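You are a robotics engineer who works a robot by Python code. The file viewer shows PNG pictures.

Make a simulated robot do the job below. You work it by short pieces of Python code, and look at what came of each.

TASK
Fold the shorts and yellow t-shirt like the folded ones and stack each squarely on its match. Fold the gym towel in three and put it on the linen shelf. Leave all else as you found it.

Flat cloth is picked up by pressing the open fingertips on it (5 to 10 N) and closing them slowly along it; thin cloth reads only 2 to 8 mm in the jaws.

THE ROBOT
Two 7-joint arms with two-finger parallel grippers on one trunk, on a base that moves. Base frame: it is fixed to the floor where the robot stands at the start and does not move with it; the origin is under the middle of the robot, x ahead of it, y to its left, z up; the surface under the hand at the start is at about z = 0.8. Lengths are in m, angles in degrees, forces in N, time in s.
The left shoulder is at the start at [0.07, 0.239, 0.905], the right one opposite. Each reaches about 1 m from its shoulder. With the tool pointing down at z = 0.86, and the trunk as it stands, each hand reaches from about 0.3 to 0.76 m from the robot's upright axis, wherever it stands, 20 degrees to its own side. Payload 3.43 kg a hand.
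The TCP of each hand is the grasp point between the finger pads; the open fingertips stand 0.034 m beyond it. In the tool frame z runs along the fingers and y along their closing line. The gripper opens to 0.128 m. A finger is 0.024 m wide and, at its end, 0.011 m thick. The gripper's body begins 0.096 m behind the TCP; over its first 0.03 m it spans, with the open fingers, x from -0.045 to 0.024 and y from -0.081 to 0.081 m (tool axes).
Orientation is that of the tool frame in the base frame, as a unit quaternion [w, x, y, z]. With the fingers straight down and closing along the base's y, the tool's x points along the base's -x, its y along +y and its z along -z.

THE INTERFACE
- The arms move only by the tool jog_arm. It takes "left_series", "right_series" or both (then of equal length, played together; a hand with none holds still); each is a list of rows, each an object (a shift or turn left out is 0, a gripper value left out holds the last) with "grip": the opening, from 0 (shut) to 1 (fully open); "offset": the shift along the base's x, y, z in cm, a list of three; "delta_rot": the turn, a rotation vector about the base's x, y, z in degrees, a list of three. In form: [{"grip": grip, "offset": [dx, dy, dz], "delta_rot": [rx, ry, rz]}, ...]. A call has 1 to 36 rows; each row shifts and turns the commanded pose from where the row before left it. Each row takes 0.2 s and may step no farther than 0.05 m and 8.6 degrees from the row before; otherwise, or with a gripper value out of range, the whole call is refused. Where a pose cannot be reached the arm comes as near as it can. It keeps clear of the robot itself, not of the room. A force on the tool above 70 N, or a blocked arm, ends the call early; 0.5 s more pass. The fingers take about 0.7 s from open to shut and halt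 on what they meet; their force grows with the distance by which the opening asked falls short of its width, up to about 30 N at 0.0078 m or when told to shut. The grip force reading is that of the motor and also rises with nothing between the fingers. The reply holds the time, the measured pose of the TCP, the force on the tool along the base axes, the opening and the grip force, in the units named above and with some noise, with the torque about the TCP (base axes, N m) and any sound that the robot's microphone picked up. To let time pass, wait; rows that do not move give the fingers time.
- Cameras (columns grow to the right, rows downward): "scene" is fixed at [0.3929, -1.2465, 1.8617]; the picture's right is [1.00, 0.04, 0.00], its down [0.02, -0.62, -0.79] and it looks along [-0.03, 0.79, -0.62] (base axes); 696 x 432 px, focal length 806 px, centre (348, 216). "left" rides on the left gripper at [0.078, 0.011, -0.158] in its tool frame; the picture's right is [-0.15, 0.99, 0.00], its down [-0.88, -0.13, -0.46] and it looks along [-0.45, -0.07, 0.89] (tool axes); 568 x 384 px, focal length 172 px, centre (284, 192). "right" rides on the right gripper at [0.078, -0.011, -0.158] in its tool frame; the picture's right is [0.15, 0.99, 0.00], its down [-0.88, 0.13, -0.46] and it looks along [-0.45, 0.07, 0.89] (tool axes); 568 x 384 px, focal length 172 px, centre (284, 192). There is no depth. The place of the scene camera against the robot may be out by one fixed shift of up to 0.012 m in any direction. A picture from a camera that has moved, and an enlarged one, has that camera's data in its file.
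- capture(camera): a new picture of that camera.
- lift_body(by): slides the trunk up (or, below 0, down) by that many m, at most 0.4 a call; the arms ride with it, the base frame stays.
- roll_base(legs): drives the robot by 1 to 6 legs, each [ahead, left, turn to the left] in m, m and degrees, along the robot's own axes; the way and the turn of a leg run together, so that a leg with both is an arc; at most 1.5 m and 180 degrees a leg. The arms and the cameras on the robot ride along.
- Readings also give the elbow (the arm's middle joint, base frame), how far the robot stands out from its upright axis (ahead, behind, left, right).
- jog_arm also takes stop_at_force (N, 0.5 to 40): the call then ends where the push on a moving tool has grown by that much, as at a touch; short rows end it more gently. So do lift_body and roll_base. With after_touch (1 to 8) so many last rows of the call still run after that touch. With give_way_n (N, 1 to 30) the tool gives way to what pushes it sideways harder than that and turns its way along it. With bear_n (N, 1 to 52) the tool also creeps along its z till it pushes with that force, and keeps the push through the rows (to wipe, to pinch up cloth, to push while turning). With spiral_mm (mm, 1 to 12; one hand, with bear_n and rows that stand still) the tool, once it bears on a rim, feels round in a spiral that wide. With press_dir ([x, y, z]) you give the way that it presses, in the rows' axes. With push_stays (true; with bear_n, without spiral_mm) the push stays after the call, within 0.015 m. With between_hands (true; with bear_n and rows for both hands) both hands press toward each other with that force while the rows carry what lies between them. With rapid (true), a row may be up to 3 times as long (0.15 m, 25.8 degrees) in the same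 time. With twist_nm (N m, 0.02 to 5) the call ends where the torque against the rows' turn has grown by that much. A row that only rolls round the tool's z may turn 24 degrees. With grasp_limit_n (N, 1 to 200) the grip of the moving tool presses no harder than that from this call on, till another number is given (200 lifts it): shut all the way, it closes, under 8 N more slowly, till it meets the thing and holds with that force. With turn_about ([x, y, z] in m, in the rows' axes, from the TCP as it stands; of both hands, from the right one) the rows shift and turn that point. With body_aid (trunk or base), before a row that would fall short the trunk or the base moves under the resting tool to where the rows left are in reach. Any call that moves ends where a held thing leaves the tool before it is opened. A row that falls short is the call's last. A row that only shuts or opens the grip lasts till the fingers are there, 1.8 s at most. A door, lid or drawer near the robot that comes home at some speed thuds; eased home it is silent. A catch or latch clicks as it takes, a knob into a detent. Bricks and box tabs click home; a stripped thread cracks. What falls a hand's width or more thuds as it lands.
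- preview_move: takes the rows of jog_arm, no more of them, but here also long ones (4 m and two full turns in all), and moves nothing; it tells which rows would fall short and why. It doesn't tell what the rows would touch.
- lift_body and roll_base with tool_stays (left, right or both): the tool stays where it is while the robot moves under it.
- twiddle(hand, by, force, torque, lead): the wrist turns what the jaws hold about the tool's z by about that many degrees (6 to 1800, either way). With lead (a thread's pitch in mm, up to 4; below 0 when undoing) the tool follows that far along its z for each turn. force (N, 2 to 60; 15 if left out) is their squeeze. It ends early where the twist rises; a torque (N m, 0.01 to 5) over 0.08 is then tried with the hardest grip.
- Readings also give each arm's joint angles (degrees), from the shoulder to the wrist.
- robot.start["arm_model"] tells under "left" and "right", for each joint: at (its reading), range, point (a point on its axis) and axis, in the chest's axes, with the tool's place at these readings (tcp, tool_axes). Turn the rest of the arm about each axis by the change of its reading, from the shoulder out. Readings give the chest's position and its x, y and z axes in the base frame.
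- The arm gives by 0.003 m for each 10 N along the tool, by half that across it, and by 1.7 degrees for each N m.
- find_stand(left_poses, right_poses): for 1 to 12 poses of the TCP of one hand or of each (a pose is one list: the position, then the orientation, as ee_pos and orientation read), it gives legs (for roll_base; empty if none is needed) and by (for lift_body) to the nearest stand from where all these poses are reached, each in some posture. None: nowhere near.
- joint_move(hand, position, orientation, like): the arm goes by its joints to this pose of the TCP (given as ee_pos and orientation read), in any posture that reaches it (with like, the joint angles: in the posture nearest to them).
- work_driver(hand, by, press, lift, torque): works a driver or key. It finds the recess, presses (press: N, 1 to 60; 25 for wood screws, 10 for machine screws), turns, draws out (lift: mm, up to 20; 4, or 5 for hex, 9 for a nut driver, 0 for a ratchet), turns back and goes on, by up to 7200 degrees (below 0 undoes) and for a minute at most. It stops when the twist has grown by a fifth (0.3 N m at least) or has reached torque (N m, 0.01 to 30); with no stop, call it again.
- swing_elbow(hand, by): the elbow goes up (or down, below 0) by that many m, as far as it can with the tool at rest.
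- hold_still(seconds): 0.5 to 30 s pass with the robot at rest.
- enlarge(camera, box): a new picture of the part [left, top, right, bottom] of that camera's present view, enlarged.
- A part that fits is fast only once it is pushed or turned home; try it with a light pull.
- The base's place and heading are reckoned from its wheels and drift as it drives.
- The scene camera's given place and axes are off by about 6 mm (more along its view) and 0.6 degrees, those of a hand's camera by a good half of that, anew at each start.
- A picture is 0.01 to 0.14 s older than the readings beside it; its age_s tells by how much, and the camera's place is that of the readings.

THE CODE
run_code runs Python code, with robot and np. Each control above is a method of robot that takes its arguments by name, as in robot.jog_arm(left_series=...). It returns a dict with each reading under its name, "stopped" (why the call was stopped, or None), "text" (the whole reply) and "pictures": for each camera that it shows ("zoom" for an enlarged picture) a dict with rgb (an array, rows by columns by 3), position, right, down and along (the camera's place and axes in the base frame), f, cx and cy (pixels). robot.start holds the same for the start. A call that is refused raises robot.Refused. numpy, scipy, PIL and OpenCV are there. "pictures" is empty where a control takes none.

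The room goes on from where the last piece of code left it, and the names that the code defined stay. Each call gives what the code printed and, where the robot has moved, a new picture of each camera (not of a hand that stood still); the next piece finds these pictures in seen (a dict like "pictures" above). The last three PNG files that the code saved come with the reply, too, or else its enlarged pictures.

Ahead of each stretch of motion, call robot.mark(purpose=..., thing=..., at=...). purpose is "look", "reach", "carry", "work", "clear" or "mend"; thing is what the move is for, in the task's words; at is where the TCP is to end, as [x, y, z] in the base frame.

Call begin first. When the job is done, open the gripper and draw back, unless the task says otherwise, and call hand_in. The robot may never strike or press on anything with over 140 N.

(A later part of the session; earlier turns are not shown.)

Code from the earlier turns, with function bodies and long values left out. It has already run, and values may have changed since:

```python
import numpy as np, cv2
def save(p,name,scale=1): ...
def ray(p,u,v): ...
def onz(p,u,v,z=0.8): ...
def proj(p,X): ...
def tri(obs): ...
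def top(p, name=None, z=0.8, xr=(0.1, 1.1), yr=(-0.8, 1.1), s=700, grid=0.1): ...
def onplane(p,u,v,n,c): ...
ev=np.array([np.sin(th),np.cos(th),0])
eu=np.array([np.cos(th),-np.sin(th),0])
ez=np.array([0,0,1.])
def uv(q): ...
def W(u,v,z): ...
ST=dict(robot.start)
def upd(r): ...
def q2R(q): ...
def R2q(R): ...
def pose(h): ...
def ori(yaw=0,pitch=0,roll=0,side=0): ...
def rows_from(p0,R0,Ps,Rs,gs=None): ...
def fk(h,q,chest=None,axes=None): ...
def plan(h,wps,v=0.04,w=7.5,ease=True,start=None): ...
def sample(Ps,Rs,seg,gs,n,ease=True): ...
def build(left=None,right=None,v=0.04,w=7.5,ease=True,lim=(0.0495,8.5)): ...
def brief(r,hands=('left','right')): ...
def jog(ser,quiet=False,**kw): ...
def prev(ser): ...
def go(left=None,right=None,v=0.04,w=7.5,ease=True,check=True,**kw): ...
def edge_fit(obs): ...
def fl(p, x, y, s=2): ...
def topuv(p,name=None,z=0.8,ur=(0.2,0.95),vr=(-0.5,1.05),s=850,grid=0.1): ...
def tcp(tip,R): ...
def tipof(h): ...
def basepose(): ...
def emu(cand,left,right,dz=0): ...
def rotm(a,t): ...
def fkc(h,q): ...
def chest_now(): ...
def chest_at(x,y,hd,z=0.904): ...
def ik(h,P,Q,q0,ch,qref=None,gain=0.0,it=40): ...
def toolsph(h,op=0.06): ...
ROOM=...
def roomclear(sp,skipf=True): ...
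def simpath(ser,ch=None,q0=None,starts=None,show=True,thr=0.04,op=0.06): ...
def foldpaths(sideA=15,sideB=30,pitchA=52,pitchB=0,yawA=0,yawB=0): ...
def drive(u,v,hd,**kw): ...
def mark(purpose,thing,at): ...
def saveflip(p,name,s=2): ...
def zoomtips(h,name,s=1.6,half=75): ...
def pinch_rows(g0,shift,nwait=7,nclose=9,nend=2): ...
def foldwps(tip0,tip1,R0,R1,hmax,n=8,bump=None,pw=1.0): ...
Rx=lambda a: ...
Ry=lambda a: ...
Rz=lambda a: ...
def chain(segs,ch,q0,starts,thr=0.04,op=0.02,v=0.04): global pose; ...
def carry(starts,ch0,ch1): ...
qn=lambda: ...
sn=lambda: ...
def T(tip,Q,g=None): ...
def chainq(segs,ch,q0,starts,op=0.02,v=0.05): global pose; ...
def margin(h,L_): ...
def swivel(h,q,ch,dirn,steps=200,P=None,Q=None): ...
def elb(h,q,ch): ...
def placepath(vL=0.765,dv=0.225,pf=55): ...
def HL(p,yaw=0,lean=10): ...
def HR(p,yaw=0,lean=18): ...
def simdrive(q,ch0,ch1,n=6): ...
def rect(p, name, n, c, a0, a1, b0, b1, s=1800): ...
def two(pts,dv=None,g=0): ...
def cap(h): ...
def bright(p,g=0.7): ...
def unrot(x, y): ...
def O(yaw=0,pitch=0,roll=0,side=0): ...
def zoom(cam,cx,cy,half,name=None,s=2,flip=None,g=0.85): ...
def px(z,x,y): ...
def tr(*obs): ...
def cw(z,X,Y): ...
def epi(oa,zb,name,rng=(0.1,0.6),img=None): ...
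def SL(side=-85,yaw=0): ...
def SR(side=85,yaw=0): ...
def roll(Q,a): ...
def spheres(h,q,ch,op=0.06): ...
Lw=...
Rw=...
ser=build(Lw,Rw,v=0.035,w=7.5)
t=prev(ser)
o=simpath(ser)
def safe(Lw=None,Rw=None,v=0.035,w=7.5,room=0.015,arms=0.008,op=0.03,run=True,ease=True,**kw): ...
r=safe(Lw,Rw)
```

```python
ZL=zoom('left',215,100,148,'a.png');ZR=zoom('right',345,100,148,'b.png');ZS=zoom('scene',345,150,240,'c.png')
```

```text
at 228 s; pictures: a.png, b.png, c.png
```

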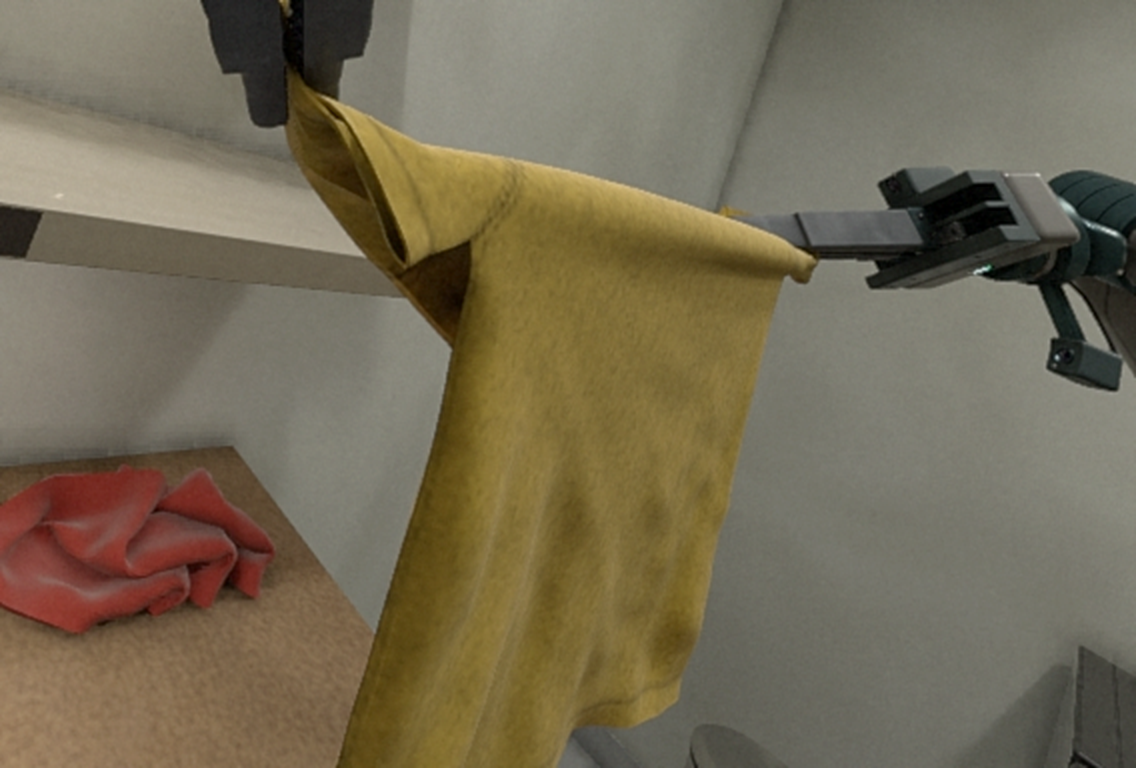

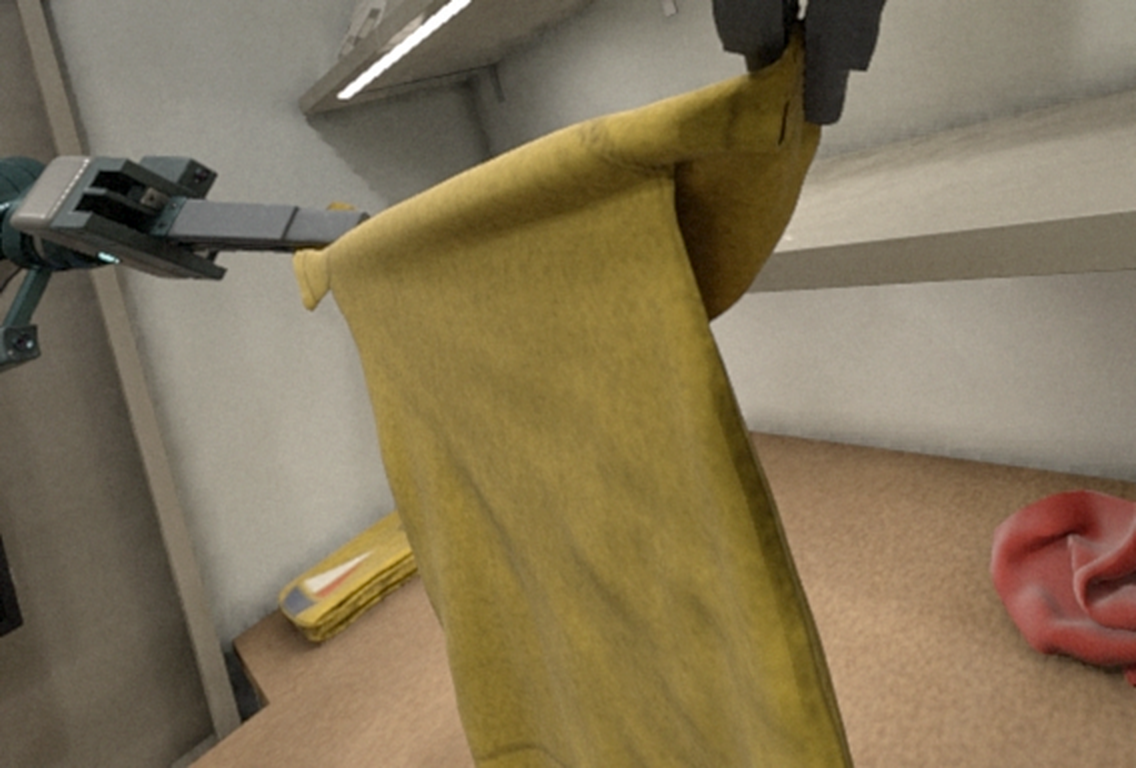

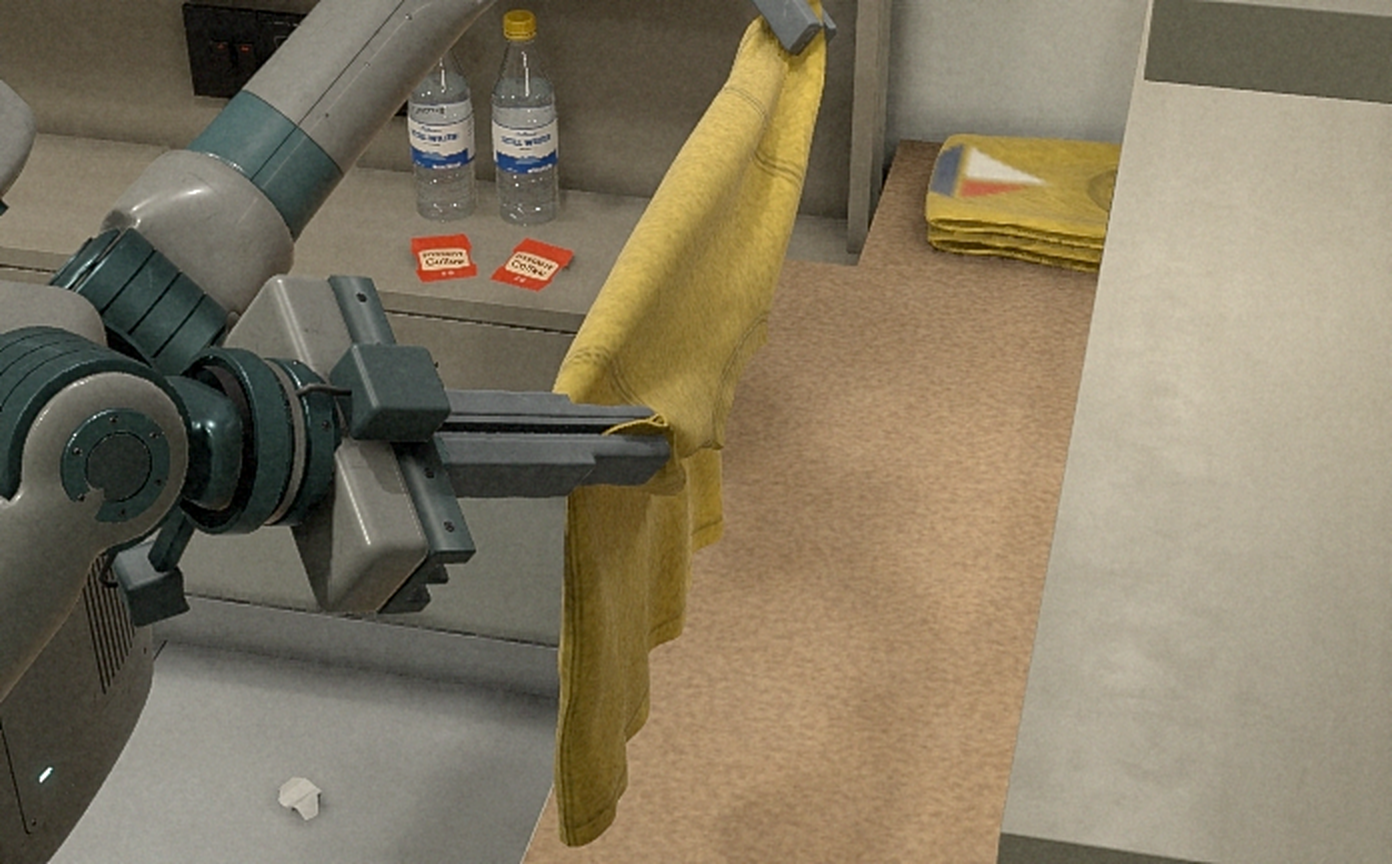

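```python
import inspect
print(ROOM)
Sx=cap('scene');Lx=cap('left');Rx_=cap('right')
save(Sx['rgb'],'s.png') if False else None
print(ST.keys())
```

```text
{'table': ((0.253, -0.42, 0.7), (0.9, 0.72, 0.8)), 'side': ((0.34, 0.72, 0.7), (0.9, 0.99, 0.8)), 'shelf': ((0.578, -0.43, 1.15), (0.9, 0.99, 1.19)), 'upper': ((0.58, -0.43, 1.515), (0.9, 0.99, 1.57)), 'wall': ((0.897, -2, 0), (1.2, 2, 3)), 'lwall': ((-2, 0.985, 0), (1.2, 1.3, 3)), 'tv': ((-0.9, 0.84, 0.95), (0.22, 1.0, 2.0)), 'desk': ((-0.9, 0.72, 0.5), (0.32, 1.0, 0.74)), 'br0': ((0.72, -0.35200000000000004, 1.45), (0.9, -0.322, 1.53)), 'br1': ((0.72, 0.26999999999999996, 1.45), (0.9, 0.3, 1.53)), 'br2': ((0.72, 0.849, 1.45), (0.9, 0.879, 1.53)), 'board': ((-0.9, 0.9, 0.7), (0.33, 1.0, 2.0))}
dict_keys(['stopped', 'text', 'time_s', 'left_ee_pos', 'left_orientation', 'left_ft_force', 'left_wrist_torque', 'left_opening', 'left_gripper_force', 'left_joint angles', 'left_elbow', 'right_ee_pos', 'right_orientation', 'right_ft_force', 'right_wrist_torque', 'right_opening', 'right_gripper_force', 'right_joint angles', 'right_elbow', 'trunk travel left (down, up)', 'robot x, y, heading', 'stands out', 'chest position', 'chest axes', 'pictures', 'arm_model', "left joints allow a turn about the tool's z of", "right joints allow a turn about the tool's z of", 'left_mean force', 'right_mean force', 'left hand out of reach, approached as far as the arm can', 'the left forearm leant on something, up to 18 N', 'the left forearm leant on something, up to 20 N', 'the right forearm leant on something, up to 30 N', 'stops so far', 'stopped in row 1 (right hand)', 'right hand out of reach, approached as far as the arm can', 'the right forearm leant on something, up to 15 N'])
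at 228 s; pictures: none, as the robot has not moved
```

```python
save(Sx,'s.png',2);saveflip(Lx,'l.png');saveflip(Rx_,'r.png')
for h in ['left','right']:
    print(h,uv(tipof(h)),pose(h)[1].as_matrix().round(2) if hasattr(pose(h)[1],'as_matrix') else pose(h)[1])
print(ST['text'])
```

```text
left [0.4   0.083 1.299] [[-0.6   0.64  0.48]
 [ 0.02  0.61 -0.79]
 [-0.8  -0.47 -0.38]]
right [ 0.401 -0.345  1.3  ] [[-0.56 -0.39  0.73]
 [ 0.19  0.8   0.57]
 [-0.81  0.46 -0.37]]
time_s: 226.3
left_ee_pos: [0.3922, 0.0366, 1.3121]
left_orientation: [0.399, 0.203, 0.804, -0.39]
left_ft_force: [0.6, -2.8, -0.3]
left_wrist_torque: [-0.07, 0.14, -0.22]
left_opening: 0.0032
left_gripper_force: 11.7
left_joint angles: [136.1, 67.2, -84.7, 110.3, -60.7, 58.4, -141.3]
left_elbow: [0.151, 0.455, 1.189]
right_ee_pos: [0.3079, -0.4304, 1.313]
right_orientation: [0.466, -0.058, 0.826, 0.311]
right_ft_force: [0.3, 2.5, -4.7]
right_wrist_torque: [0.6, -0.64, -0.05]
right_opening: 0.0035
right_gripper_force: 10.6
right_joint angles: [138.1, 64.3, -87.5, 112.1, -62.8, 54.8, -137.4]
right_elbow: [-0.064, -0.759, 1.207]
left joints allow a turn about the tool's z of: [30.0, -320.0]
right joints allow a turn about the tool's z of: [320.0, -40.0]
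trunk travel left (down, up): [-0.526, 0.414]
robot x, y, heading: [-0.1636, -0.1177, -10.3]
stands out: [0.55, 0.3, 0.7, 0.69]
chest position: [-0.1596, -0.1193, 1.0454]
chest axes: [[0.9834, -0.1816, -0.0027], [0.1816, 0.9834, 0.0], [0.0026, -0.0005, 1.0]]
stops so far: 1
at 228 s; pictures: s.png, l.png, r.png
```

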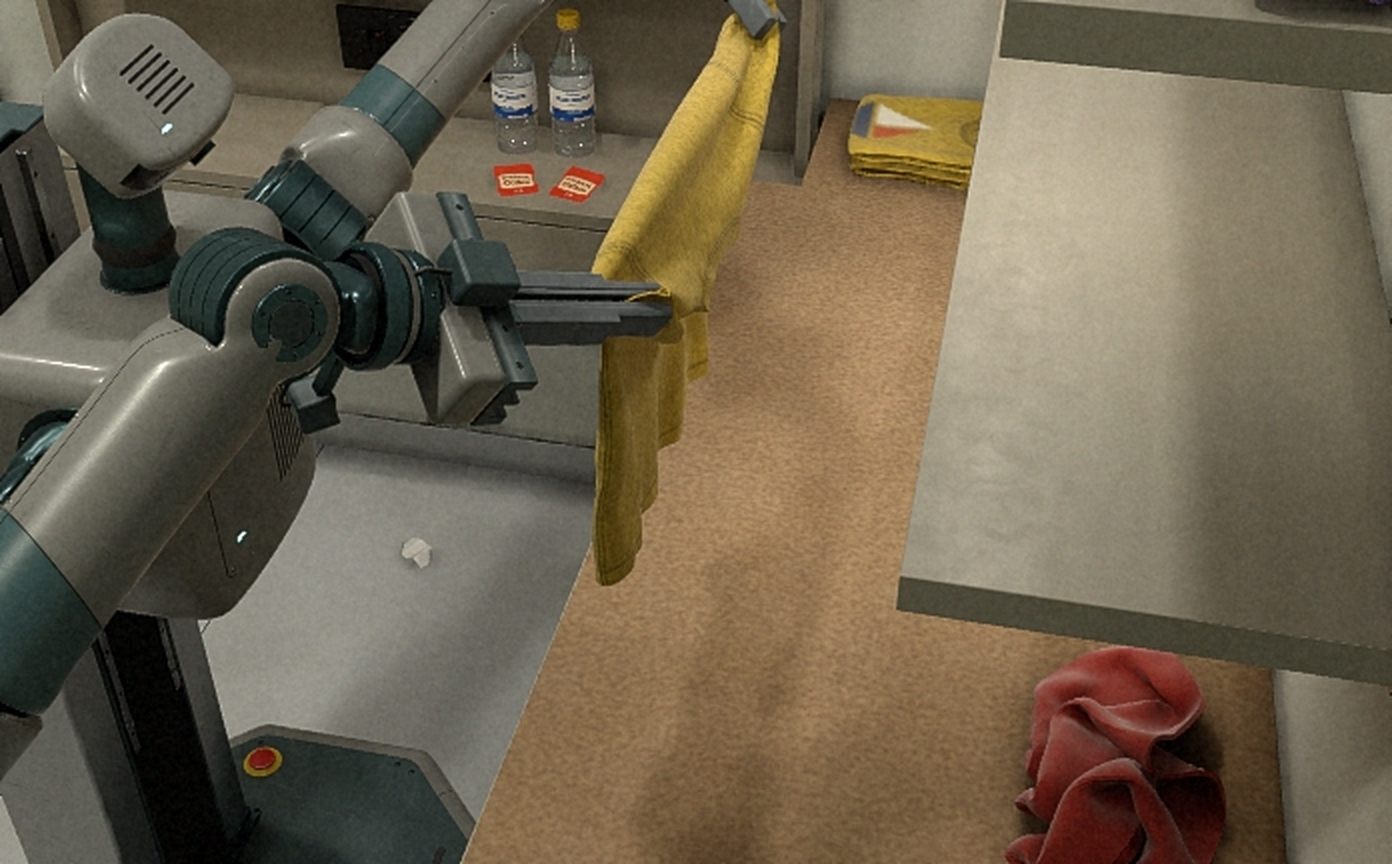

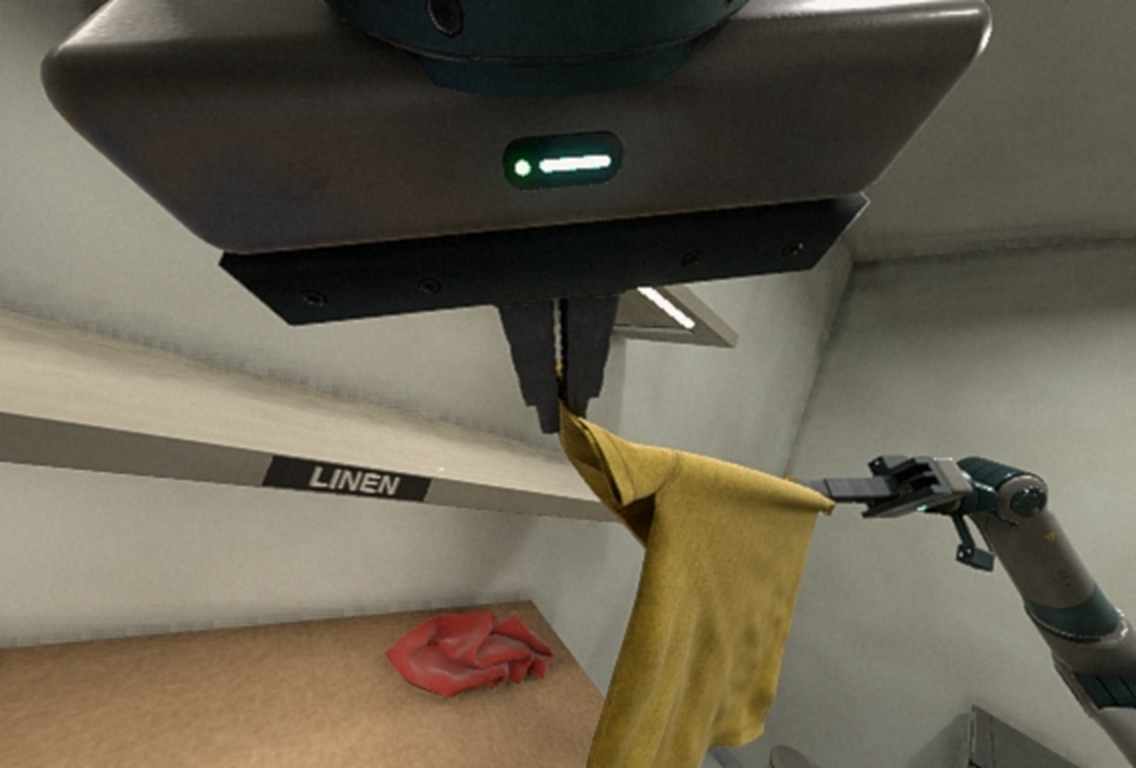

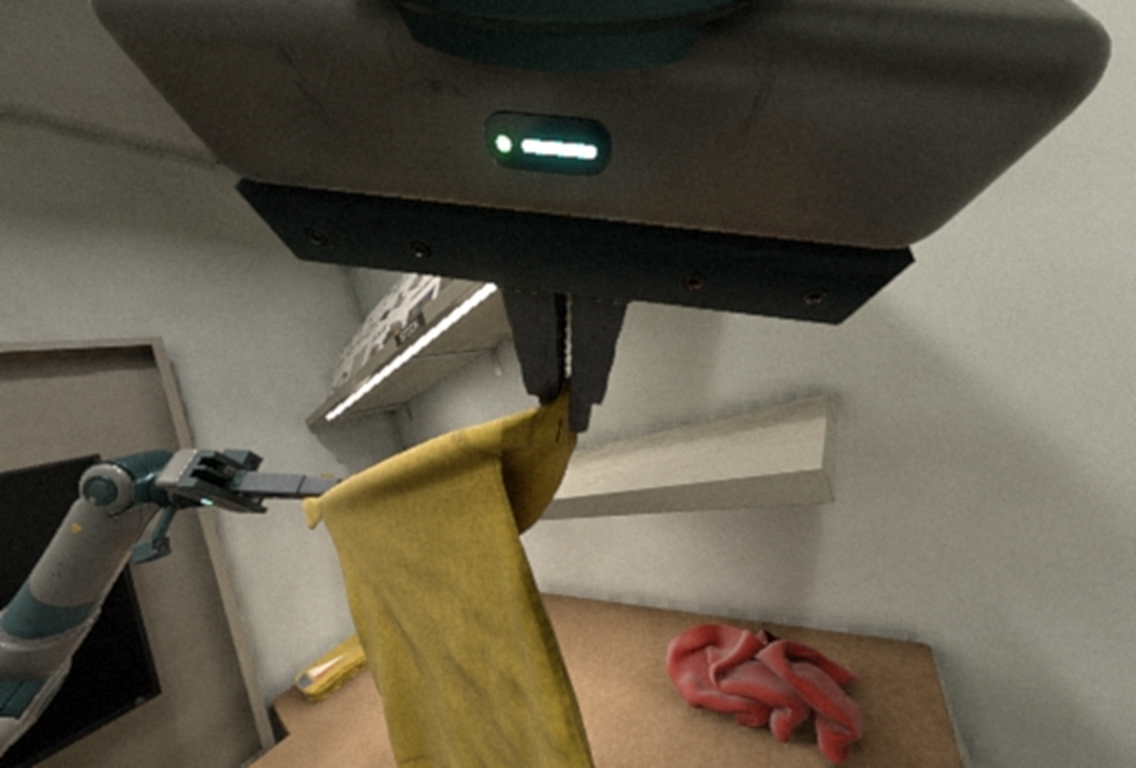

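```python
Z1=zoom('scene',335,150,155,'z1.png',s=1.5)
Z2=zoom('left',568-335,384-290,100,'z2.png',s=1.5)
Z3=zoom('right',568-230,384-290,100,'z3.png',s=1.5)
print(Z1['rgb'].shape,Z2['rgb'].shape)
print(type(Rx),type(Lx))
```

```text
(432, 696, 3) (384, 568, 3)
<class 'function'> <class 'dict'>
at 228 s; pictures: z1.png, z2.png, z3.png
```

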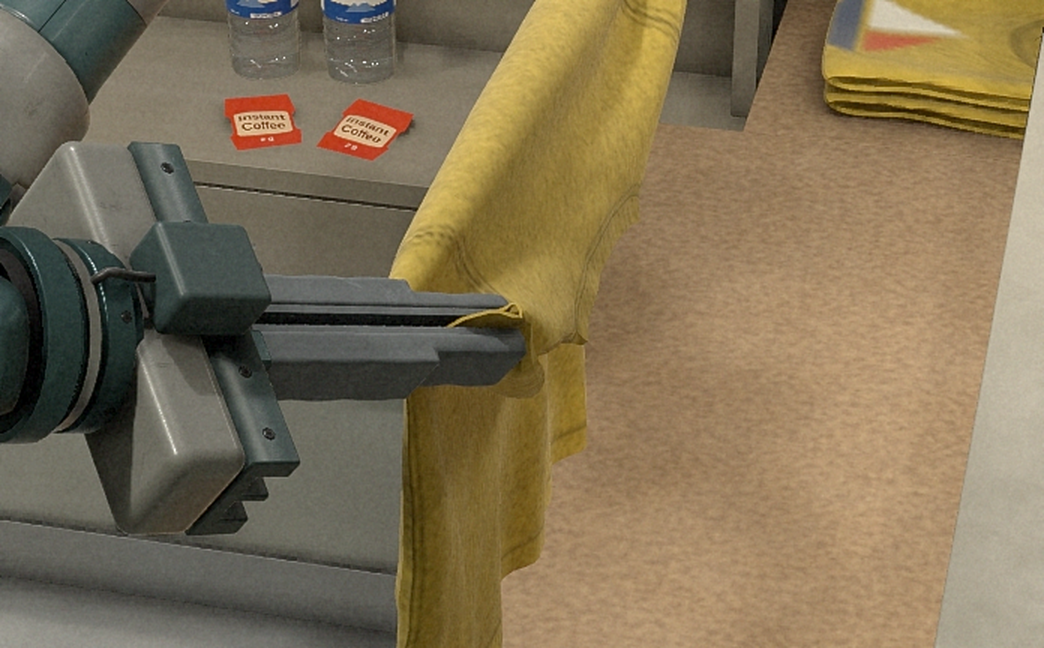

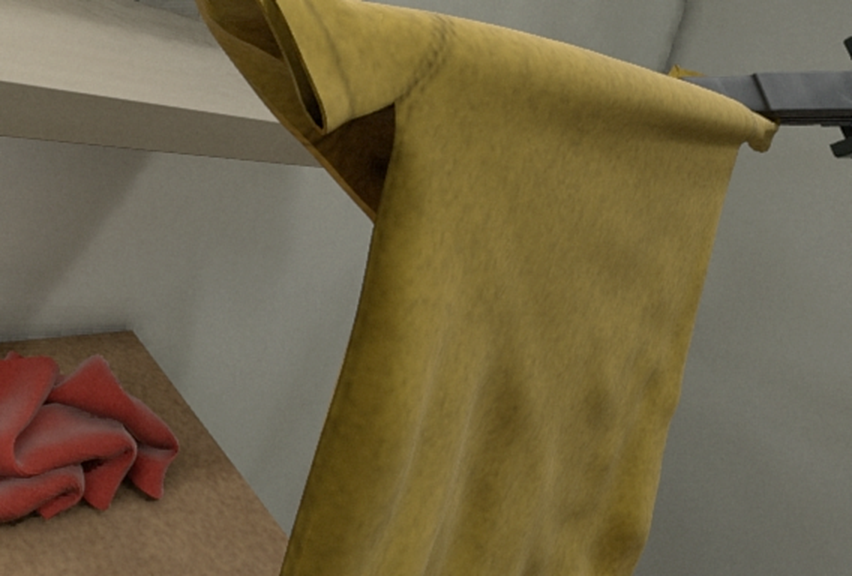

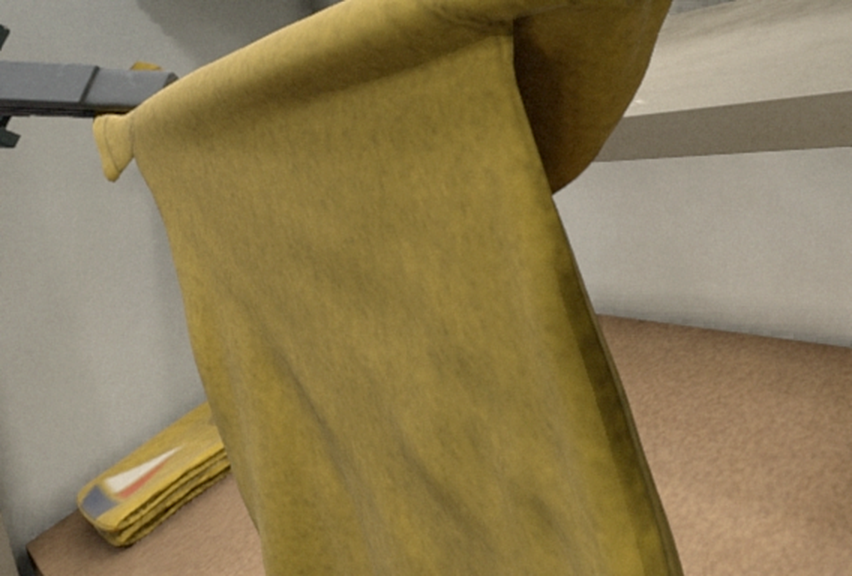

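```python
def onv(p,x,y,v):
    d=np.array(p['along'])+np.array(p['right'])*(x-p['cx'])/p['f']+np.array(p['down'])*(y-p['cy'])/p['f']
    o=np.array(p['position']); t=(v-uv(o)[1])/(d@ev)
    return uv(o+t*d)
print(onv(Z1,605/1.5,265/1.5,-0.13),onv(Z1,583/1.5,342/1.5,-0.20),onv(Z1,640/1.5,205/1.5,-0.06))
print('ridge',onv(Z1,470/1.5,120/1.5,-0.13))
for v in [-0.27,-0.29,-0.31]: print('hem R',onv(Sx,305,292,v))
for v in [0.0,0.03]: print('hem L',onv(Z1,586/1.5,450/1.5,v))
print('hem R tri',uv(tri([(Sx,305,291),(Lx,568-760/2,384-742/2)])) if False else '')
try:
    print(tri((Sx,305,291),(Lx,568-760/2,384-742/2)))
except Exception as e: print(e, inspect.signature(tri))
print(Z1.keys())
```

```text
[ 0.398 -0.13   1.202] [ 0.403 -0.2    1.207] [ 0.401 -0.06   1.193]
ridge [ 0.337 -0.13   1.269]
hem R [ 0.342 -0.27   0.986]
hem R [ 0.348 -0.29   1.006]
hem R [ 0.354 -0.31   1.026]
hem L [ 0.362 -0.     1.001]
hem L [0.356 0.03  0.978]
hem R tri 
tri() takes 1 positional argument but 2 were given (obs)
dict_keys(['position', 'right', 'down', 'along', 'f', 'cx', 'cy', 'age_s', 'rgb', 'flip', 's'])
at 228 s; pictures: none, as the robot has not moved
```

```python
from scipy.spatial.transform import Rotation as Rot
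def GQ(h,a,t,r=0):
    # tool pointing forward-inward by a, tilted down by t, closing line upright; r>0 rolls camera downward
    s=1 if h=='right' else -1
    a_,t_=np.radians(a),np.radians(t)
    z=np.cos(t_)*(np.cos(a_)*eu+s*np.sin(a_)*ev)-np.sin(t_)*ez
    up=np.sin(t_)*(np.cos(a_)*eu+s*np.sin(a_)*ev)+np.cos(t_)*ez
    y=s*up; x=np.cross(y,z)
    r_=np.radians(r)
    x2=np.cos(r_)*x-np.sin(r_)*up
    y2=np.cross(z,x2)
    return Rot.from_matrix(np.c_[x2,y2,z])
print(type(pose('left')[1]), type(O(0,0)))
for h in ['left','right']:
    print(h,(GQ(h,48,22,60).inv()*pose(h)[1]).magnitude()*57.3)
print(chest_now(), qn(), sn())
import dis
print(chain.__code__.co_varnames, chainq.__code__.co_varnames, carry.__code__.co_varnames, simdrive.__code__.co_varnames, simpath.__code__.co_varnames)
print(T(W(0.4,0,1),GQ('left',45,40),0))
```

```text
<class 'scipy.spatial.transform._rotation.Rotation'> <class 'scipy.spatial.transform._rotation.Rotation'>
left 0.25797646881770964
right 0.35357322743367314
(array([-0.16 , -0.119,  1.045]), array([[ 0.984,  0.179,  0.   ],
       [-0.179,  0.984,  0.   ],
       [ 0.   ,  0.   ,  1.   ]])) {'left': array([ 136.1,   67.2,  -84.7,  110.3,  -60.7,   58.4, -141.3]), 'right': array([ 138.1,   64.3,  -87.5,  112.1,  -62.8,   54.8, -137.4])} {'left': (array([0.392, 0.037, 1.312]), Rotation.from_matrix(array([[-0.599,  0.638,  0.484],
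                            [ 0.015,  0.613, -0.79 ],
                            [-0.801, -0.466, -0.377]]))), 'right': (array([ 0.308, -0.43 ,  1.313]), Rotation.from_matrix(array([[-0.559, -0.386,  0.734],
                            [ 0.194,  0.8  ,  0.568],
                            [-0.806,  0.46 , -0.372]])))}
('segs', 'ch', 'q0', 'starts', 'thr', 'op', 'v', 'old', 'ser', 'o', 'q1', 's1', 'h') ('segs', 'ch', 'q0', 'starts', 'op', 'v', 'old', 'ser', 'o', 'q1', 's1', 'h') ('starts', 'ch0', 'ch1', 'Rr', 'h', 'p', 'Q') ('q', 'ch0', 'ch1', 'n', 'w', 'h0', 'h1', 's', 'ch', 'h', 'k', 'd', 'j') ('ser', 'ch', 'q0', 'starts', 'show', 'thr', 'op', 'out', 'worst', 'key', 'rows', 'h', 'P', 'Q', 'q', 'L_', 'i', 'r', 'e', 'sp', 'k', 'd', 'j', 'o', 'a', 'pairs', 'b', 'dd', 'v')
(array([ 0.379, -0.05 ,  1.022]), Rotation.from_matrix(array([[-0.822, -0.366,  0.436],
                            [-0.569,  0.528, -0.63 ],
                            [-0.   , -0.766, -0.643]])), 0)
at 228 s; pictures: none, as the robot has not moved
```

```python
def CH(u,v,hd=-10.3,z=0.904):
    p=W(u,v,0); return chest_at(p[0],p[1],hd,z)
def pair(u,z,a,t,r,vc,half,g=0):
    return [T(W(u,vc+half,z),GQ('left',a,t,r),g)],[T(W(u,vc-half,z),GQ('right',a,t,r),g)]
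def pairs(lst,vc,g=0):
    L=[];R=[]
    for (u,z,a,t,r,half) in lst:
        l,r_=pair(u,z,a,t,r,vc,half,g);L+=l;R+=r_
    return L,R
ch0=chest_now()
for ub,zc in [(-0.14,0.904),(-0.10,0.904),(-0.14,0.96)]:
    vc=0.17
    ch1=CH(ub,vc-0.015,z=zc)
    st=carry(sn(),ch0,ch1)
    print('=====',ub,zc,simdrive(qn(),ch0,ch1))
    segs=[pairs([(0.27,1.12,48,25,45,0.22),(0.26,0.97,45,30,25,0.225)],vc),pairs([(0.35,0.93,40,35,10,0.225),(0.5,0.91,35,38,0,0.225),(0.64,0.89,30,40,0,0.225)],vc),pairs([(0.64,0.825,30,42,0,0.225)],vc)]
    r=chain(segs,ch1,qn(),st)
```

```text
drive {('left', 'tv'): (-0.018, 1.0, 35), ('left', 'board'): (0.042, 1.0, 35)}
===== -0.14 0.904 None
Traceback (most recent call last):
  File "code109", line 17, in <module>
    r=chain(segs,ch1,qn(),st)
  File "code36", line 10, in chain
    try: ser=build(segs.get('left'),segs.get('right'),v=v)
                   ^^^^^^^^
AttributeError: 'list' object has no attribute 'get'
at 228 s; pictures: none, as the robot has not moved
```

```python
def D(LR): return {'left':LR[0],'right':LR[1]}
r=chain(D(pairs([(0.30,1.25,40,30,30,0.22),(0.27,1.2,30,38,10,0.225)],-0.13)),ch0,qn(),sn())
print(type(r),len(r))
print(r)
r=chainq(D(pairs([(0.30,1.25,40,30,30,0.22),(0.27,1.2,30,38,10,0.225)],-0.13)),ch0,qn(),sn())
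print(r)
```

```text
[-0.01 , -0.54 ,  1.351,  0.047],
       [-0.033, -0.584,  1.325,  0.047],
       [-0.056, -0.628,  1.298,  0.05 ],
       [-0.078, -0.672,  1.271,  0.055],
       [-0.101, -0.716,  1.244,  0.06 ],
       [-0.124, -0.76 ,  1.217,  0.08 ],
       [-0.124, -0.76 ,  1.217,  0.08 ],
       [-0.126, -0.694,  1.189,  0.06 ],
       [-0.128, -0.629,  1.16 ,  0.058],
       [-0.13 , -0.563,  1.132,  0.058],
       [-0.132, -0.497,  1.103,  0.06 ],
       [-0.134, -0.432,  1.075,  0.065],
       [-0.136, -0.366,  1.046,  0.075],
       [-0.025, -0.579,  1.338,  0.047],
       [-0.051, -0.638,  1.31 ,  0.05 ],
       [-0.077, -0.696,  1.282,  0.058],
       [-0.1  , -0.746,  1.258,  0.06 ]])), (array([156.057,  67.553, -92.867, 132.762, -65.988,  69.99 , -64.181]), np.float64(1.6166370864538455e-06), array([[ 0.194, -0.409,  1.214,  0.012],
       [ 0.178, -0.416,  1.226,  0.012],
       [ 0.155, -0.426,  1.243,  0.012],
       [ 0.132, -0.436,  1.26 ,  0.012],
       [ 0.113, -0.444,  1.274,  0.012],
       [ 0.207, -0.393,  1.24 ,  0.012],
       [ 0.19 , -0.4  ,  1.253,  0.012],
       [ 0.168, -0.41 ,  1.27 ,  0.012],
       [ 0.145, -0.419,  1.287,  0.012],
       [ 0.126, -0.427,  1.301,  0.012],
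       [ 0.07 , -0.474,  1.262,  0.025],
       [ 0.085, -0.496,  1.268,  0.025],
       [ 0.047, -0.484,  1.279,  0.025],
       [ 0.062, -0.505,  1.285,  0.025],
       [ 0.085, -0.455,  1.291,  0.025],
       [ 0.099, -0.477,  1.298,  0.025],
       [ 0.062, -0.465,  1.309,  0.025],
       [ 0.076, -0.487,  1.315,  0.025],
       [ 0.1  , -0.436,  1.323,  0.025],
       [ 0.114, -0.457,  1.33 ,  0.025],
       [ 0.077, -0.445,  1.34 ,  0.025],
       [ 0.091, -0.467,  1.347,  0.025],
       [ 0.114, -0.417,  1.353,  0.025],
       [ 0.129, -0.439,  1.359,  0.025],
       [ 0.091, -0.427,  1.37 ,  0.025],
       [ 0.106, -0.448,  1.376,  0.025],
       [ 0.04 , -0.47 ,  1.347,  0.048],
       [ 0.005, -0.485,  1.374,  0.062],
       [ 0.007, -0.399,  1.305,  0.026],
       [ 0.005, -0.484,  1.374,  0.05 ],
       [-0.017, -0.53 ,  1.349,  0.047],
       [-0.039, -0.575,  1.323,  0.047],
       [-0.061, -0.621,  1.298,  0.05 ],
       [-0.083, -0.666,  1.273,  0.055],
       [-0.104, -0.712,  1.248,  0.06 ],
       [-0.126, -0.757,  1.223,  0.08 ],
       [-0.126, -0.757,  1.223,  0.08 ],
       [-0.128, -0.692,  1.194,  0.06 ],
       [-0.13 , -0.627,  1.164,  0.058],
       [-0.131, -0.562,  1.135,  0.058],
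       [-0.133, -0.496,  1.105,  0.06 ],
       [-0.135, -0.431,  1.076,  0.065],
       [-0.136, -0.366,  1.046,  0.075],
       [-0.031, -0.57 ,  1.337,  0.047],
       [-0.056, -0.63 ,  1.311,  0.05 ],
       [-0.081, -0.69 ,  1.285,  0.058],
       [-0.103, -0.742,  1.263,  0.06 ]])), (array([157.31 ,  66.702, -93.859, 134.308, -65.988,  71.71 , -55.644]), np.float64(6.576738159945413e-06), array([[ 0.187, -0.408,  1.201,  0.012],
       [ 0.17 , -0.414,  1.214,  0.012],
       [ 0.148, -0.422,  1.232,  0.012],
       [ 0.126, -0.431,  1.25 ,  0.012],
       [ 0.107, -0.438,  1.265,  0.012],
       [ 0.203, -0.394,  1.227,  0.012],
       [ 0.186, -0.4  ,  1.241,  0.012],
       [ 0.164, -0.409,  1.258,  0.012],
       [ 0.142, -0.417,  1.276,  0.012],
       [ 0.123, -0.424,  1.291,  0.012],
       [ 0.06 , -0.463,  1.254,  0.025],
       [ 0.073, -0.487,  1.258,  0.025],
       [ 0.038, -0.472,  1.271,  0.025],
       [ 0.051, -0.495,  1.276,  0.025],
       [ 0.078, -0.448,  1.283,  0.025],
       [ 0.091, -0.471,  1.288,  0.025],
       [ 0.056, -0.456,  1.301,  0.025],
       [ 0.069, -0.48 ,  1.306,  0.025],
       [ 0.097, -0.431,  1.314,  0.025],
       [ 0.11 , -0.455,  1.319,  0.025],
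       [ 0.075, -0.44 ,  1.332,  0.025],
       [ 0.087, -0.463,  1.337,  0.025],
       [ 0.115, -0.416,  1.344,  0.025],
       [ 0.128, -0.439,  1.349,  0.025],
       [ 0.093, -0.424,  1.362,  0.025],
       [ 0.105, -0.447,  1.367,  0.025],
       [ 0.036, -0.461,  1.341,  0.048],
       [ 0.001, -0.474,  1.369,  0.062],
       [ 0.008, -0.386,  1.305,  0.026],
       [ 0.002, -0.474,  1.369,  0.05 ],
       [-0.02 , -0.521,  1.346,  0.047],
       [-0.041, -0.567,  1.322,  0.047],
       [-0.063, -0.614,  1.299,  0.05 ],
       [-0.084, -0.661,  1.276,  0.055],
       [-0.106, -0.707,  1.253,  0.06 ],
       [-0.127, -0.754,  1.23 ,  0.08 ],
       [-0.127, -0.754,  1.23 ,  0.08 ],
       [-0.129, -0.689,  1.199,  0.06 ],
       [-0.13 , -0.625,  1.169,  0.058],
       [-0.132, -0.56 ,  1.138,  0.058],
       [-0.133, -0.495,  1.107,  0.06 ],
       [-0.135, -0.431,  1.077,  0.065],
       [-0.136, -0.366,  1.046,  0.075],
       [-0.033, -0.562,  1.336,  0.047],
       [-0.058, -0.623,  1.312,  0.05 ],
       [-0.083, -0.684,  1.289,  0.058],
       [-0.104, -0.737,  1.269,  0.06 ]])), (array([157.753,  66.201, -94.449, 134.938, -65.985,  72.436, -51.563]), np.float64(9.561645632174509e-06), array([[ 0.185, -0.407,  1.194,  0.012],
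       [ 0.168, -0.413,  1.208,  0.012],
       [ 0.146, -0.421,  1.226,  0.012],
       [ 0.124, -0.429,  1.245,  0.012],
       [ 0.105, -0.435,  1.26 ,  0.012],
       [ 0.202, -0.394,  1.221,  0.012],
       [ 0.186, -0.4  ,  1.234,  0.012],
       [ 0.163, -0.408,  1.253,  0.012],
       [ 0.141, -0.416,  1.271,  0.012],
       [ 0.123, -0.423,  1.286,  0.012],
       [ 0.057, -0.458,  1.25 ,  0.025],
       [ 0.069, -0.482,  1.253,  0.025],
       [ 0.035, -0.466,  1.268,  0.025],
       [ 0.047, -0.49 ,  1.272,  0.025],
       [ 0.077, -0.444,  1.279,  0.025],
       [ 0.088, -0.468,  1.283,  0.025],
       [ 0.055, -0.452,  1.297,  0.025],
       [ 0.066, -0.476,  1.301,  0.025],
       [ 0.097, -0.429,  1.31 ,  0.025],
       [ 0.109, -0.453,  1.314,  0.025],
       [ 0.075, -0.437,  1.329,  0.025],
       [ 0.087, -0.461,  1.332,  0.025],
       [ 0.117, -0.415,  1.34 ,  0.025],
       [ 0.128, -0.439,  1.343,  0.025],
       [ 0.095, -0.423,  1.358,  0.025],
       [ 0.106, -0.447,  1.362,  0.025],
       [ 0.036, -0.457,  1.338,  0.048],
       [ 0.001, -0.47 ,  1.367,  0.062],
       [ 0.01 , -0.38 ,  1.304,  0.026],
       [ 0.002, -0.469,  1.366,  0.05 ],
       [-0.02 , -0.516,  1.344,  0.047],
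       [-0.041, -0.564,  1.322,  0.047],
       [-0.062, -0.611,  1.3  ,  0.05 ],
       [-0.084, -0.658,  1.278,  0.055],
       [-0.105, -0.705,  1.256,  0.06 ],
       [-0.127, -0.752,  1.233,  0.08 ],
       [-0.127, -0.752,  1.233,  0.08 ],
       [-0.128, -0.688,  1.202,  0.06 ],
       [-0.13 , -0.624,  1.171,  0.058],
       [-0.131, -0.559,  1.14 ,  0.058],
       [-0.133, -0.495,  1.109,  0.06 ],
       [-0.135, -0.43 ,  1.077,  0.065],
       [-0.136, -0.366,  1.046,  0.075],
       [-0.033, -0.557,  1.335,  0.047],
       [-0.058, -0.619,  1.313,  0.05 ],
       [-0.082, -0.681,  1.291,  0.058],
       [-0.103, -0.734,  1.272,  0.06 ]]))]}, {('left', 'table'): (0.33, 'row', 0, 'sph', 42), ('left', 'side'): (0.457, 'row', 0, 'sph', 35), ('left', 'shelf'): (0.204, 'row', 0, 'sph', 5), ('left', 'upper'): (0.274, 'row', 0, 'sph', 23), ('left', 'wall'): (0.497, 'row', 0, 'sph', 5), ('left', 'lwall'): (0.413, 'row', 4, 'sph', 35), ('left', 'tv'): (0.268, 'row', 4, 'sph', 35), ('left', 'desk'): (0.42, 'row', 4, 'sph', 35), ('left', 'br0'): (0.538, 'row', 0, 'sph', 0), ('left', 'br1'): (0.377, 'row', 0, 'sph', 23), ('left', 'br2'): (0.699, 'row', 0, 'sph', 45), ('left', 'board'): (0.328, 'row', 4, 'sph', 35), ('right', 'table'): (0.33, 'row', 0, 'sph', 42), ('right', 'side'): (1.128, 'row', 0, 'sph', 42), ('right', 'shelf'): (0.203, 'row', 0, 'sph', 0), ('right', 'upper'): (0.281, 'row', 0, 'sph', 5), ('right', 'wall'): (0.497, 'row', 0, 'sph', 0), ('right', 'lwall'): (1.294, 'row', 0, 'sph', 42), ('right', 'tv'): (1.149, 'row', 0, 'sph', 42), ('right', 'desk'): (1.071, 'row', 0, 'sph', 42), ('right', 'br0'): (0.356, 'row', 0, 'sph', 0), ('right', 'br1'): (0.705, 'row', 0, 'sph', 5), ('right', 'br2'): (1.236, 'row', 0, 'sph', 5), ('right', 'board'): (1.209, 'row', 0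, 'sph', 42)}, np.float64(0.3289002609609599)))
at 228 s; pictures: none, as the robot has not moved
```

```python
print([type(x) for x in r],[type(x) for x in r[2]])
def simq(LR,ch,q0,st,op=0.02,thr=0.04,label=''):
    d={k:v for k,v in zip(['left','right'],LR) if v}
    q1,s1,(out,worst,arms)=chainq(d,ch,q0,st,op=op)
    msg=label+' '
    for h in out:
        Ls=out[h]
        err=max(x[1] for x in Ls); mg=min(margin(h,x[0]) for x in Ls)
        jump=max([np.abs(Ls[i+1][0]-Ls[i][0]).max() for i in range(len(Ls)-1)]+[0])
        msg+=f"| {h[0]} n{len(Ls)} err{err:.3f} mg{mg:.0f} jump{jump:.0f} q{np.round(q1[h]).astype(int).tolist()} el{uv(elb(h,q1[h],ch)).round(2).tolist()} "
    msg+=f"arms{arms:.2f} "+str({k[0][0]+':'+k[1]:(float(v[0]),v[2],v[4]) for k,v in worst.items() if v[0]<thr})
    print(msg)
    return q1,s1
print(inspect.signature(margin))
vc=0.17
for ub,vb,hd,zc in [(-0.14,0.08,-10.3,0.904),(-0.18,0.10,-10.3,0.904),(-0.14,0.04,0,0.904)]:
    print('=====',ub,vb,hd,zc)
    ch1=CH(ub,vb,hd,zc)
    st=carry(sn(),ch0,ch1); q=qn()
    simdrive(qn(),ch0,ch1)
    for lst in [[(0.30,1.12,45,28,40,0.22),(0.27,0.98,40,32,20,0.225)],[(0.35,0.93,35,35,10,0.225),(0.5,0.91,30,38,0,0.225),(0.64,0.89,25,40,0,0.225)],[(0.64,0.825,25,42,0,0.225)]]:
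        q,st=simq(pairs(lst,vc),ch1,q,st)
```

```text
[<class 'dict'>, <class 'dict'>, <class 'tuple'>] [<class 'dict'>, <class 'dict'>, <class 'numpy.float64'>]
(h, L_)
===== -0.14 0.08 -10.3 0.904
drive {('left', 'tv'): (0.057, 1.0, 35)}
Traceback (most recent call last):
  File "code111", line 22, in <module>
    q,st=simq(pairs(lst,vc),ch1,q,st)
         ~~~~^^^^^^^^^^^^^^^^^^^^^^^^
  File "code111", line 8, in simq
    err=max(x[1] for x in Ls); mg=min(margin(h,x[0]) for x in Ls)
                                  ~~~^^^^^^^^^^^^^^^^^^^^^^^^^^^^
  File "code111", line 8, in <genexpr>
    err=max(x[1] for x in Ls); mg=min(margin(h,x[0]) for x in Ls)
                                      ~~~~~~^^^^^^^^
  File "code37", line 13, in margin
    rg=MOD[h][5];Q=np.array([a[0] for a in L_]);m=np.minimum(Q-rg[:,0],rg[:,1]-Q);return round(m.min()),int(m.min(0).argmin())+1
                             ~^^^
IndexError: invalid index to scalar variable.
at 228 s; pictures: none, as the robot has not moved
```

```python
def simq(LR,ch,q0,st,op=0.02,thr=0.04,label=''):
    d={k:v for k,v in zip(['left','right'],LR) if v}
    q1,s1,(out,worst,arms)=chainq(d,ch,q0,st,op=op)
    msg=label+' '
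    for h in d:
        Ls=out[h]
        err=max(x[1] for x in Ls); mg=margin(h,Ls)
        jump=max([np.abs(Ls[i+1][0]-Ls[i][0]).max() for i in range(len(Ls)-1)]+[0])
        msg+=f"| {h[0]} n{len(Ls)} e{err:.3f} mg{mg} j{jump:.0f} q{np.round(q1[h]).astype(int).tolist()} el{uv(elb(h,q1[h],ch)).round(2).tolist()} "
    msg+=f"arms{arms:.2f} "+str({k[0][0]+':'+k[1]:(float(v[0]),v[2],v[4]) for k,v in worst.items() if v[0]<thr})
    print(msg)
    return q1,s1
vc=0.17
for ub,vb,hd,zc in [(-0.14,0.08,-10.3,0.904),(-0.18,0.10,-10.3,0.904),(-0.14,0.04,0,0.904)]:
    print('=====',ub,vb,hd,zc)
    ch1=CH(ub,vb,hd,zc)
    st=carry(sn(),ch0,ch1); q=qn()
    simdrive(qn(),ch0,ch1)
    for lst in [[(0.30,1.12,45,28,40,0.22),(0.27,0.98,40,32,20,0.225)],[(0.35,0.93,35,35,10,0.225),(0.5,0.91,30,38,0,0.225),(0.64,0.89,25,40,0,0.225)],[(0.64,0.825,25,42,0,0.225)]]:
        q,st=simq(pairs(lst,vc),ch1,q,st)
```

```text
===== -0.14 0.08 -10.3 0.904
drive {('left', 'tv'): (0.057, 1.0, 35)}
 | l n8 e0.000 mg(7, 4) j8 q[141, 93, -89, 137, -64, 69, -95] el[-0.2, 0.73, 0.91] | r n8 e0.052 mg(0, 4) j15 q[153, 65, -102, 144, -82, 52, -55] el[0.12, -0.52, 1.09] arms0.33 {'l:tv': (0.014, 5, 35)}
 | l n9 e0.000 mg(7, 4) j8 q[117, 56, -106, 94, -87, 47, -74] el[0.05, 0.68, 1.02] | r n9 e0.052 mg(0, 4) j10 q[126, 37, -119, 99, -97, 40, -43] el[0.29, -0.35, 1.1] arms0.33 {'l:tv': (0.014, 1, 35)}
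 | l n2 e0.000 mg(39, 3) j2 q[113, 56, -108, 96, -91, 44, -71] el[0.05, 0.68, 1.0] | r n2 e0.000 mg(26, 3) j4 q[121, 37, -121, 101, -104, 37, -38] el[0.31, -0.34, 1.08] arms0.33 {}
===== -0.18 0.1 -10.3 0.904
drive {('left', 'tv'): (0.037, 1.0, 35)}
 | l n8 e0.000 mg(9, 4) j8 q[139, 88, -92, 135, -69, 64, -93] el[-0.22, 0.74, 0.94] | r n8 e0.005 mg(0, 4) j12 q[146, 67, -101, 144, -85, 53, -60] el[0.09, -0.51, 1.06] arms0.33 {'l:tv': (-0.007, 7, 35)}
 | l n9 e0.000 mg(9, 4) j9 q[115, 50, -106, 87, -85, 46, -76] el[0.04, 0.67, 1.02] | r n9 e0.002 mg(0, 4) j9 q[119, 37, -112, 91, -94, 42, -54] el[0.27, -0.33, 1.07] arms0.33 {'l:tv': (-0.006, 0, 35)}
 | l n2 e0.000 mg(39, 3) j2 q[111, 51, -108, 89, -89, 42, -74] el[0.05, 0.67, 1.0] | r n2 e0.000 mg(32, 3) j3 q[115, 37, -115, 93, -99, 39, -50] el[0.28, -0.33, 1.05] arms0.33 {}
===== -0.14 0.04 0 0.904
drive {}
 | l n9 e0.000 mg(15, 4) j8 q[133, 85, -93, 129, -61, 60, -108] el[-0.27, 0.68, 0.95] | r n9 e0.092 mg(0, 4) j14 q[161, 66, -102, 144, -78, 61, -45] el[0.2, -0.51, 1.1] arms0.33 {}
 | l n9 e0.000 mg(15, 4) j9 q[113, 43, -104, 82, -76, 44, -87] el[0.03, 0.62, 1.03] | r n9 e0.096 mg(0, 4) j10 q[133, 45, -127, 107, -103, 43, -33] el[0.33, -0.36, 1.11] arms0.33 {}
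 | l n2 e0.000 mg(40, 3) j2 q[109, 43, -107, 84, -80, 41, -85] el[0.04, 0.63, 1.01] | r n2 e0.000 mg(18, 3) j4 q[128, 45, -129, 109, -111, 41, -27] el[0.35, -0.36, 1.09] arms0.33 {}
at 228 s; pictures: none, as the robot has not moved
```

```python
vc=0.15
for ub,vb,hd,zc in [(-0.22,0.06,-10.3,0.904),(-0.25,0.07,-10.3,0.904),(-0.22,0.06,-10.3,0.96)]:
    print('=====',ub,vb,hd,zc)
    ch1=CH(ub,vb,hd,zc)
    st=carry(sn(),ch0,ch1); q=qn()
    simdrive(qn(),ch0,ch1)
    print(uv(st['left'][0]),uv(st['right'][0]))
    for lst in [[(0.28,1.08,45,28,40,0.22),(0.27,0.98,40,32,20,0.225)],[(0.35,0.93,35,35,10,0.225),(0.5,0.91,30,38,0,0.225),(0.64,0.89,25,40,0,0.225)],[(0.64,0.825,25,42,0,0.225)]]:
        q,st=simq(pairs(lst,vc),ch1,q,st)
```

```text
===== -0.22 0.06 -10.3 0.904
drive {}
[0.295 0.312 1.171] [ 0.296 -0.162  1.172]
 | l n8 e0.000 mg(15, 4) j8 q[134, 86, -93, 129, -69, 62, -99] el[-0.24, 0.69, 0.94] | r n8 e0.000 mg(4, 4) j14 q[141, 62, -102, 140, -91, 50, -59] el[0.09, -0.53, 1.08] arms0.33 {'l:tv': (0.034, 7, 35)}
 | l n9 e0.000 mg(15, 4) j10 q[112, 47, -104, 76, -79, 47, -86] el[0.04, 0.61, 1.02] | r n9 e0.000 mg(5, 4) j10 q[116, 32, -109, 81, -91, 43, -59] el[0.26, -0.34, 1.06] arms0.33 {'l:tv': (0.036, 0, 35)}
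 | l n2 e0.000 mg(41, 3) j2 q[108, 47, -106, 78, -82, 43, -84] el[0.04, 0.61, 0.99] | r n2 e0.000 mg(35, 3) j2 q[112, 32, -112, 83, -95, 40, -56] el[0.27, -0.34, 1.04] arms0.33 {}
===== -0.25 0.07 -10.3 0.904
drive {}
[0.265 0.322 1.171] [ 0.266 -0.152  1.172]
 | l n8 e0.000 mg(18, 4) j8 q[133, 83, -95, 126, -72, 59, -99] el[-0.25, 0.7, 0.96] | r n8 e0.000 mg(8, 4) j12 q[139, 62, -103, 136, -90, 49, -64] el[0.07, -0.53, 1.07] arms0.33 {'l:tv': (0.029, 7, 35)}
 | l n9 e0.000 mg(18, 4) j11 q[110, 42, -103, 68, -76, 47, -90] el[0.03, 0.59, 1.02] | r n9 e0.000 mg(9, 4) j11 q[113, 30, -108, 73, -86, 43, -67] el[0.24, -0.32, 1.05] arms0.33 {'l:tv': (0.031, 0, 35)}
 | l n2 e0.000 mg(42, 3) j2 q[107, 43, -105, 70, -78, 43, -89] el[0.04, 0.59, 0.99] | r n2 e0.000 mg(36, 3) j2 q[110, 30, -111, 75, -89, 40, -65] el[0.24, -0.32, 1.03] arms0.33 {}
===== -0.22 0.06 -10.3 0.96
drive {}
[0.295 0.312 1.227] [ 0.296 -0.162  1.228]
 | l n9 e0.000 mg(10, 4) j7 q[128, 91, -95, 134, -74, 56, -101] el[-0.26, 0.69, 0.98] | r n9 e0.020 mg(0, 4) j13 q[136, 64, -105, 144, -102, 48, -53] el[0.1, -0.54, 1.11] arms0.33 {'l:tv': (0.031, 7, 35)}
 | l n9 e0.000 mg(11, 4) j10 q[108, 48, -105, 79, -83, 42, -84] el[0.03, 0.61, 1.05] | r n9 e0.008 mg(0, 4) j10 q[112, 33, -111, 84, -98, 39, -54] el[0.27, -0.34, 1.09] arms0.33 {'l:tv': (0.032, 0, 35)}
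 | l n2 e0.000 mg(40, 3) j2 q[104, 48, -107, 79, -85, 38, -82] el[0.04, 0.62, 1.03] | r n2 e0.000 mg(33, 3) j2 q[108, 32, -114, 85, -102, 36, -51] el[0.28, -0.34, 1.07] arms0.33 {}
at 228 s; pictures: none, as the robot has not moved
```

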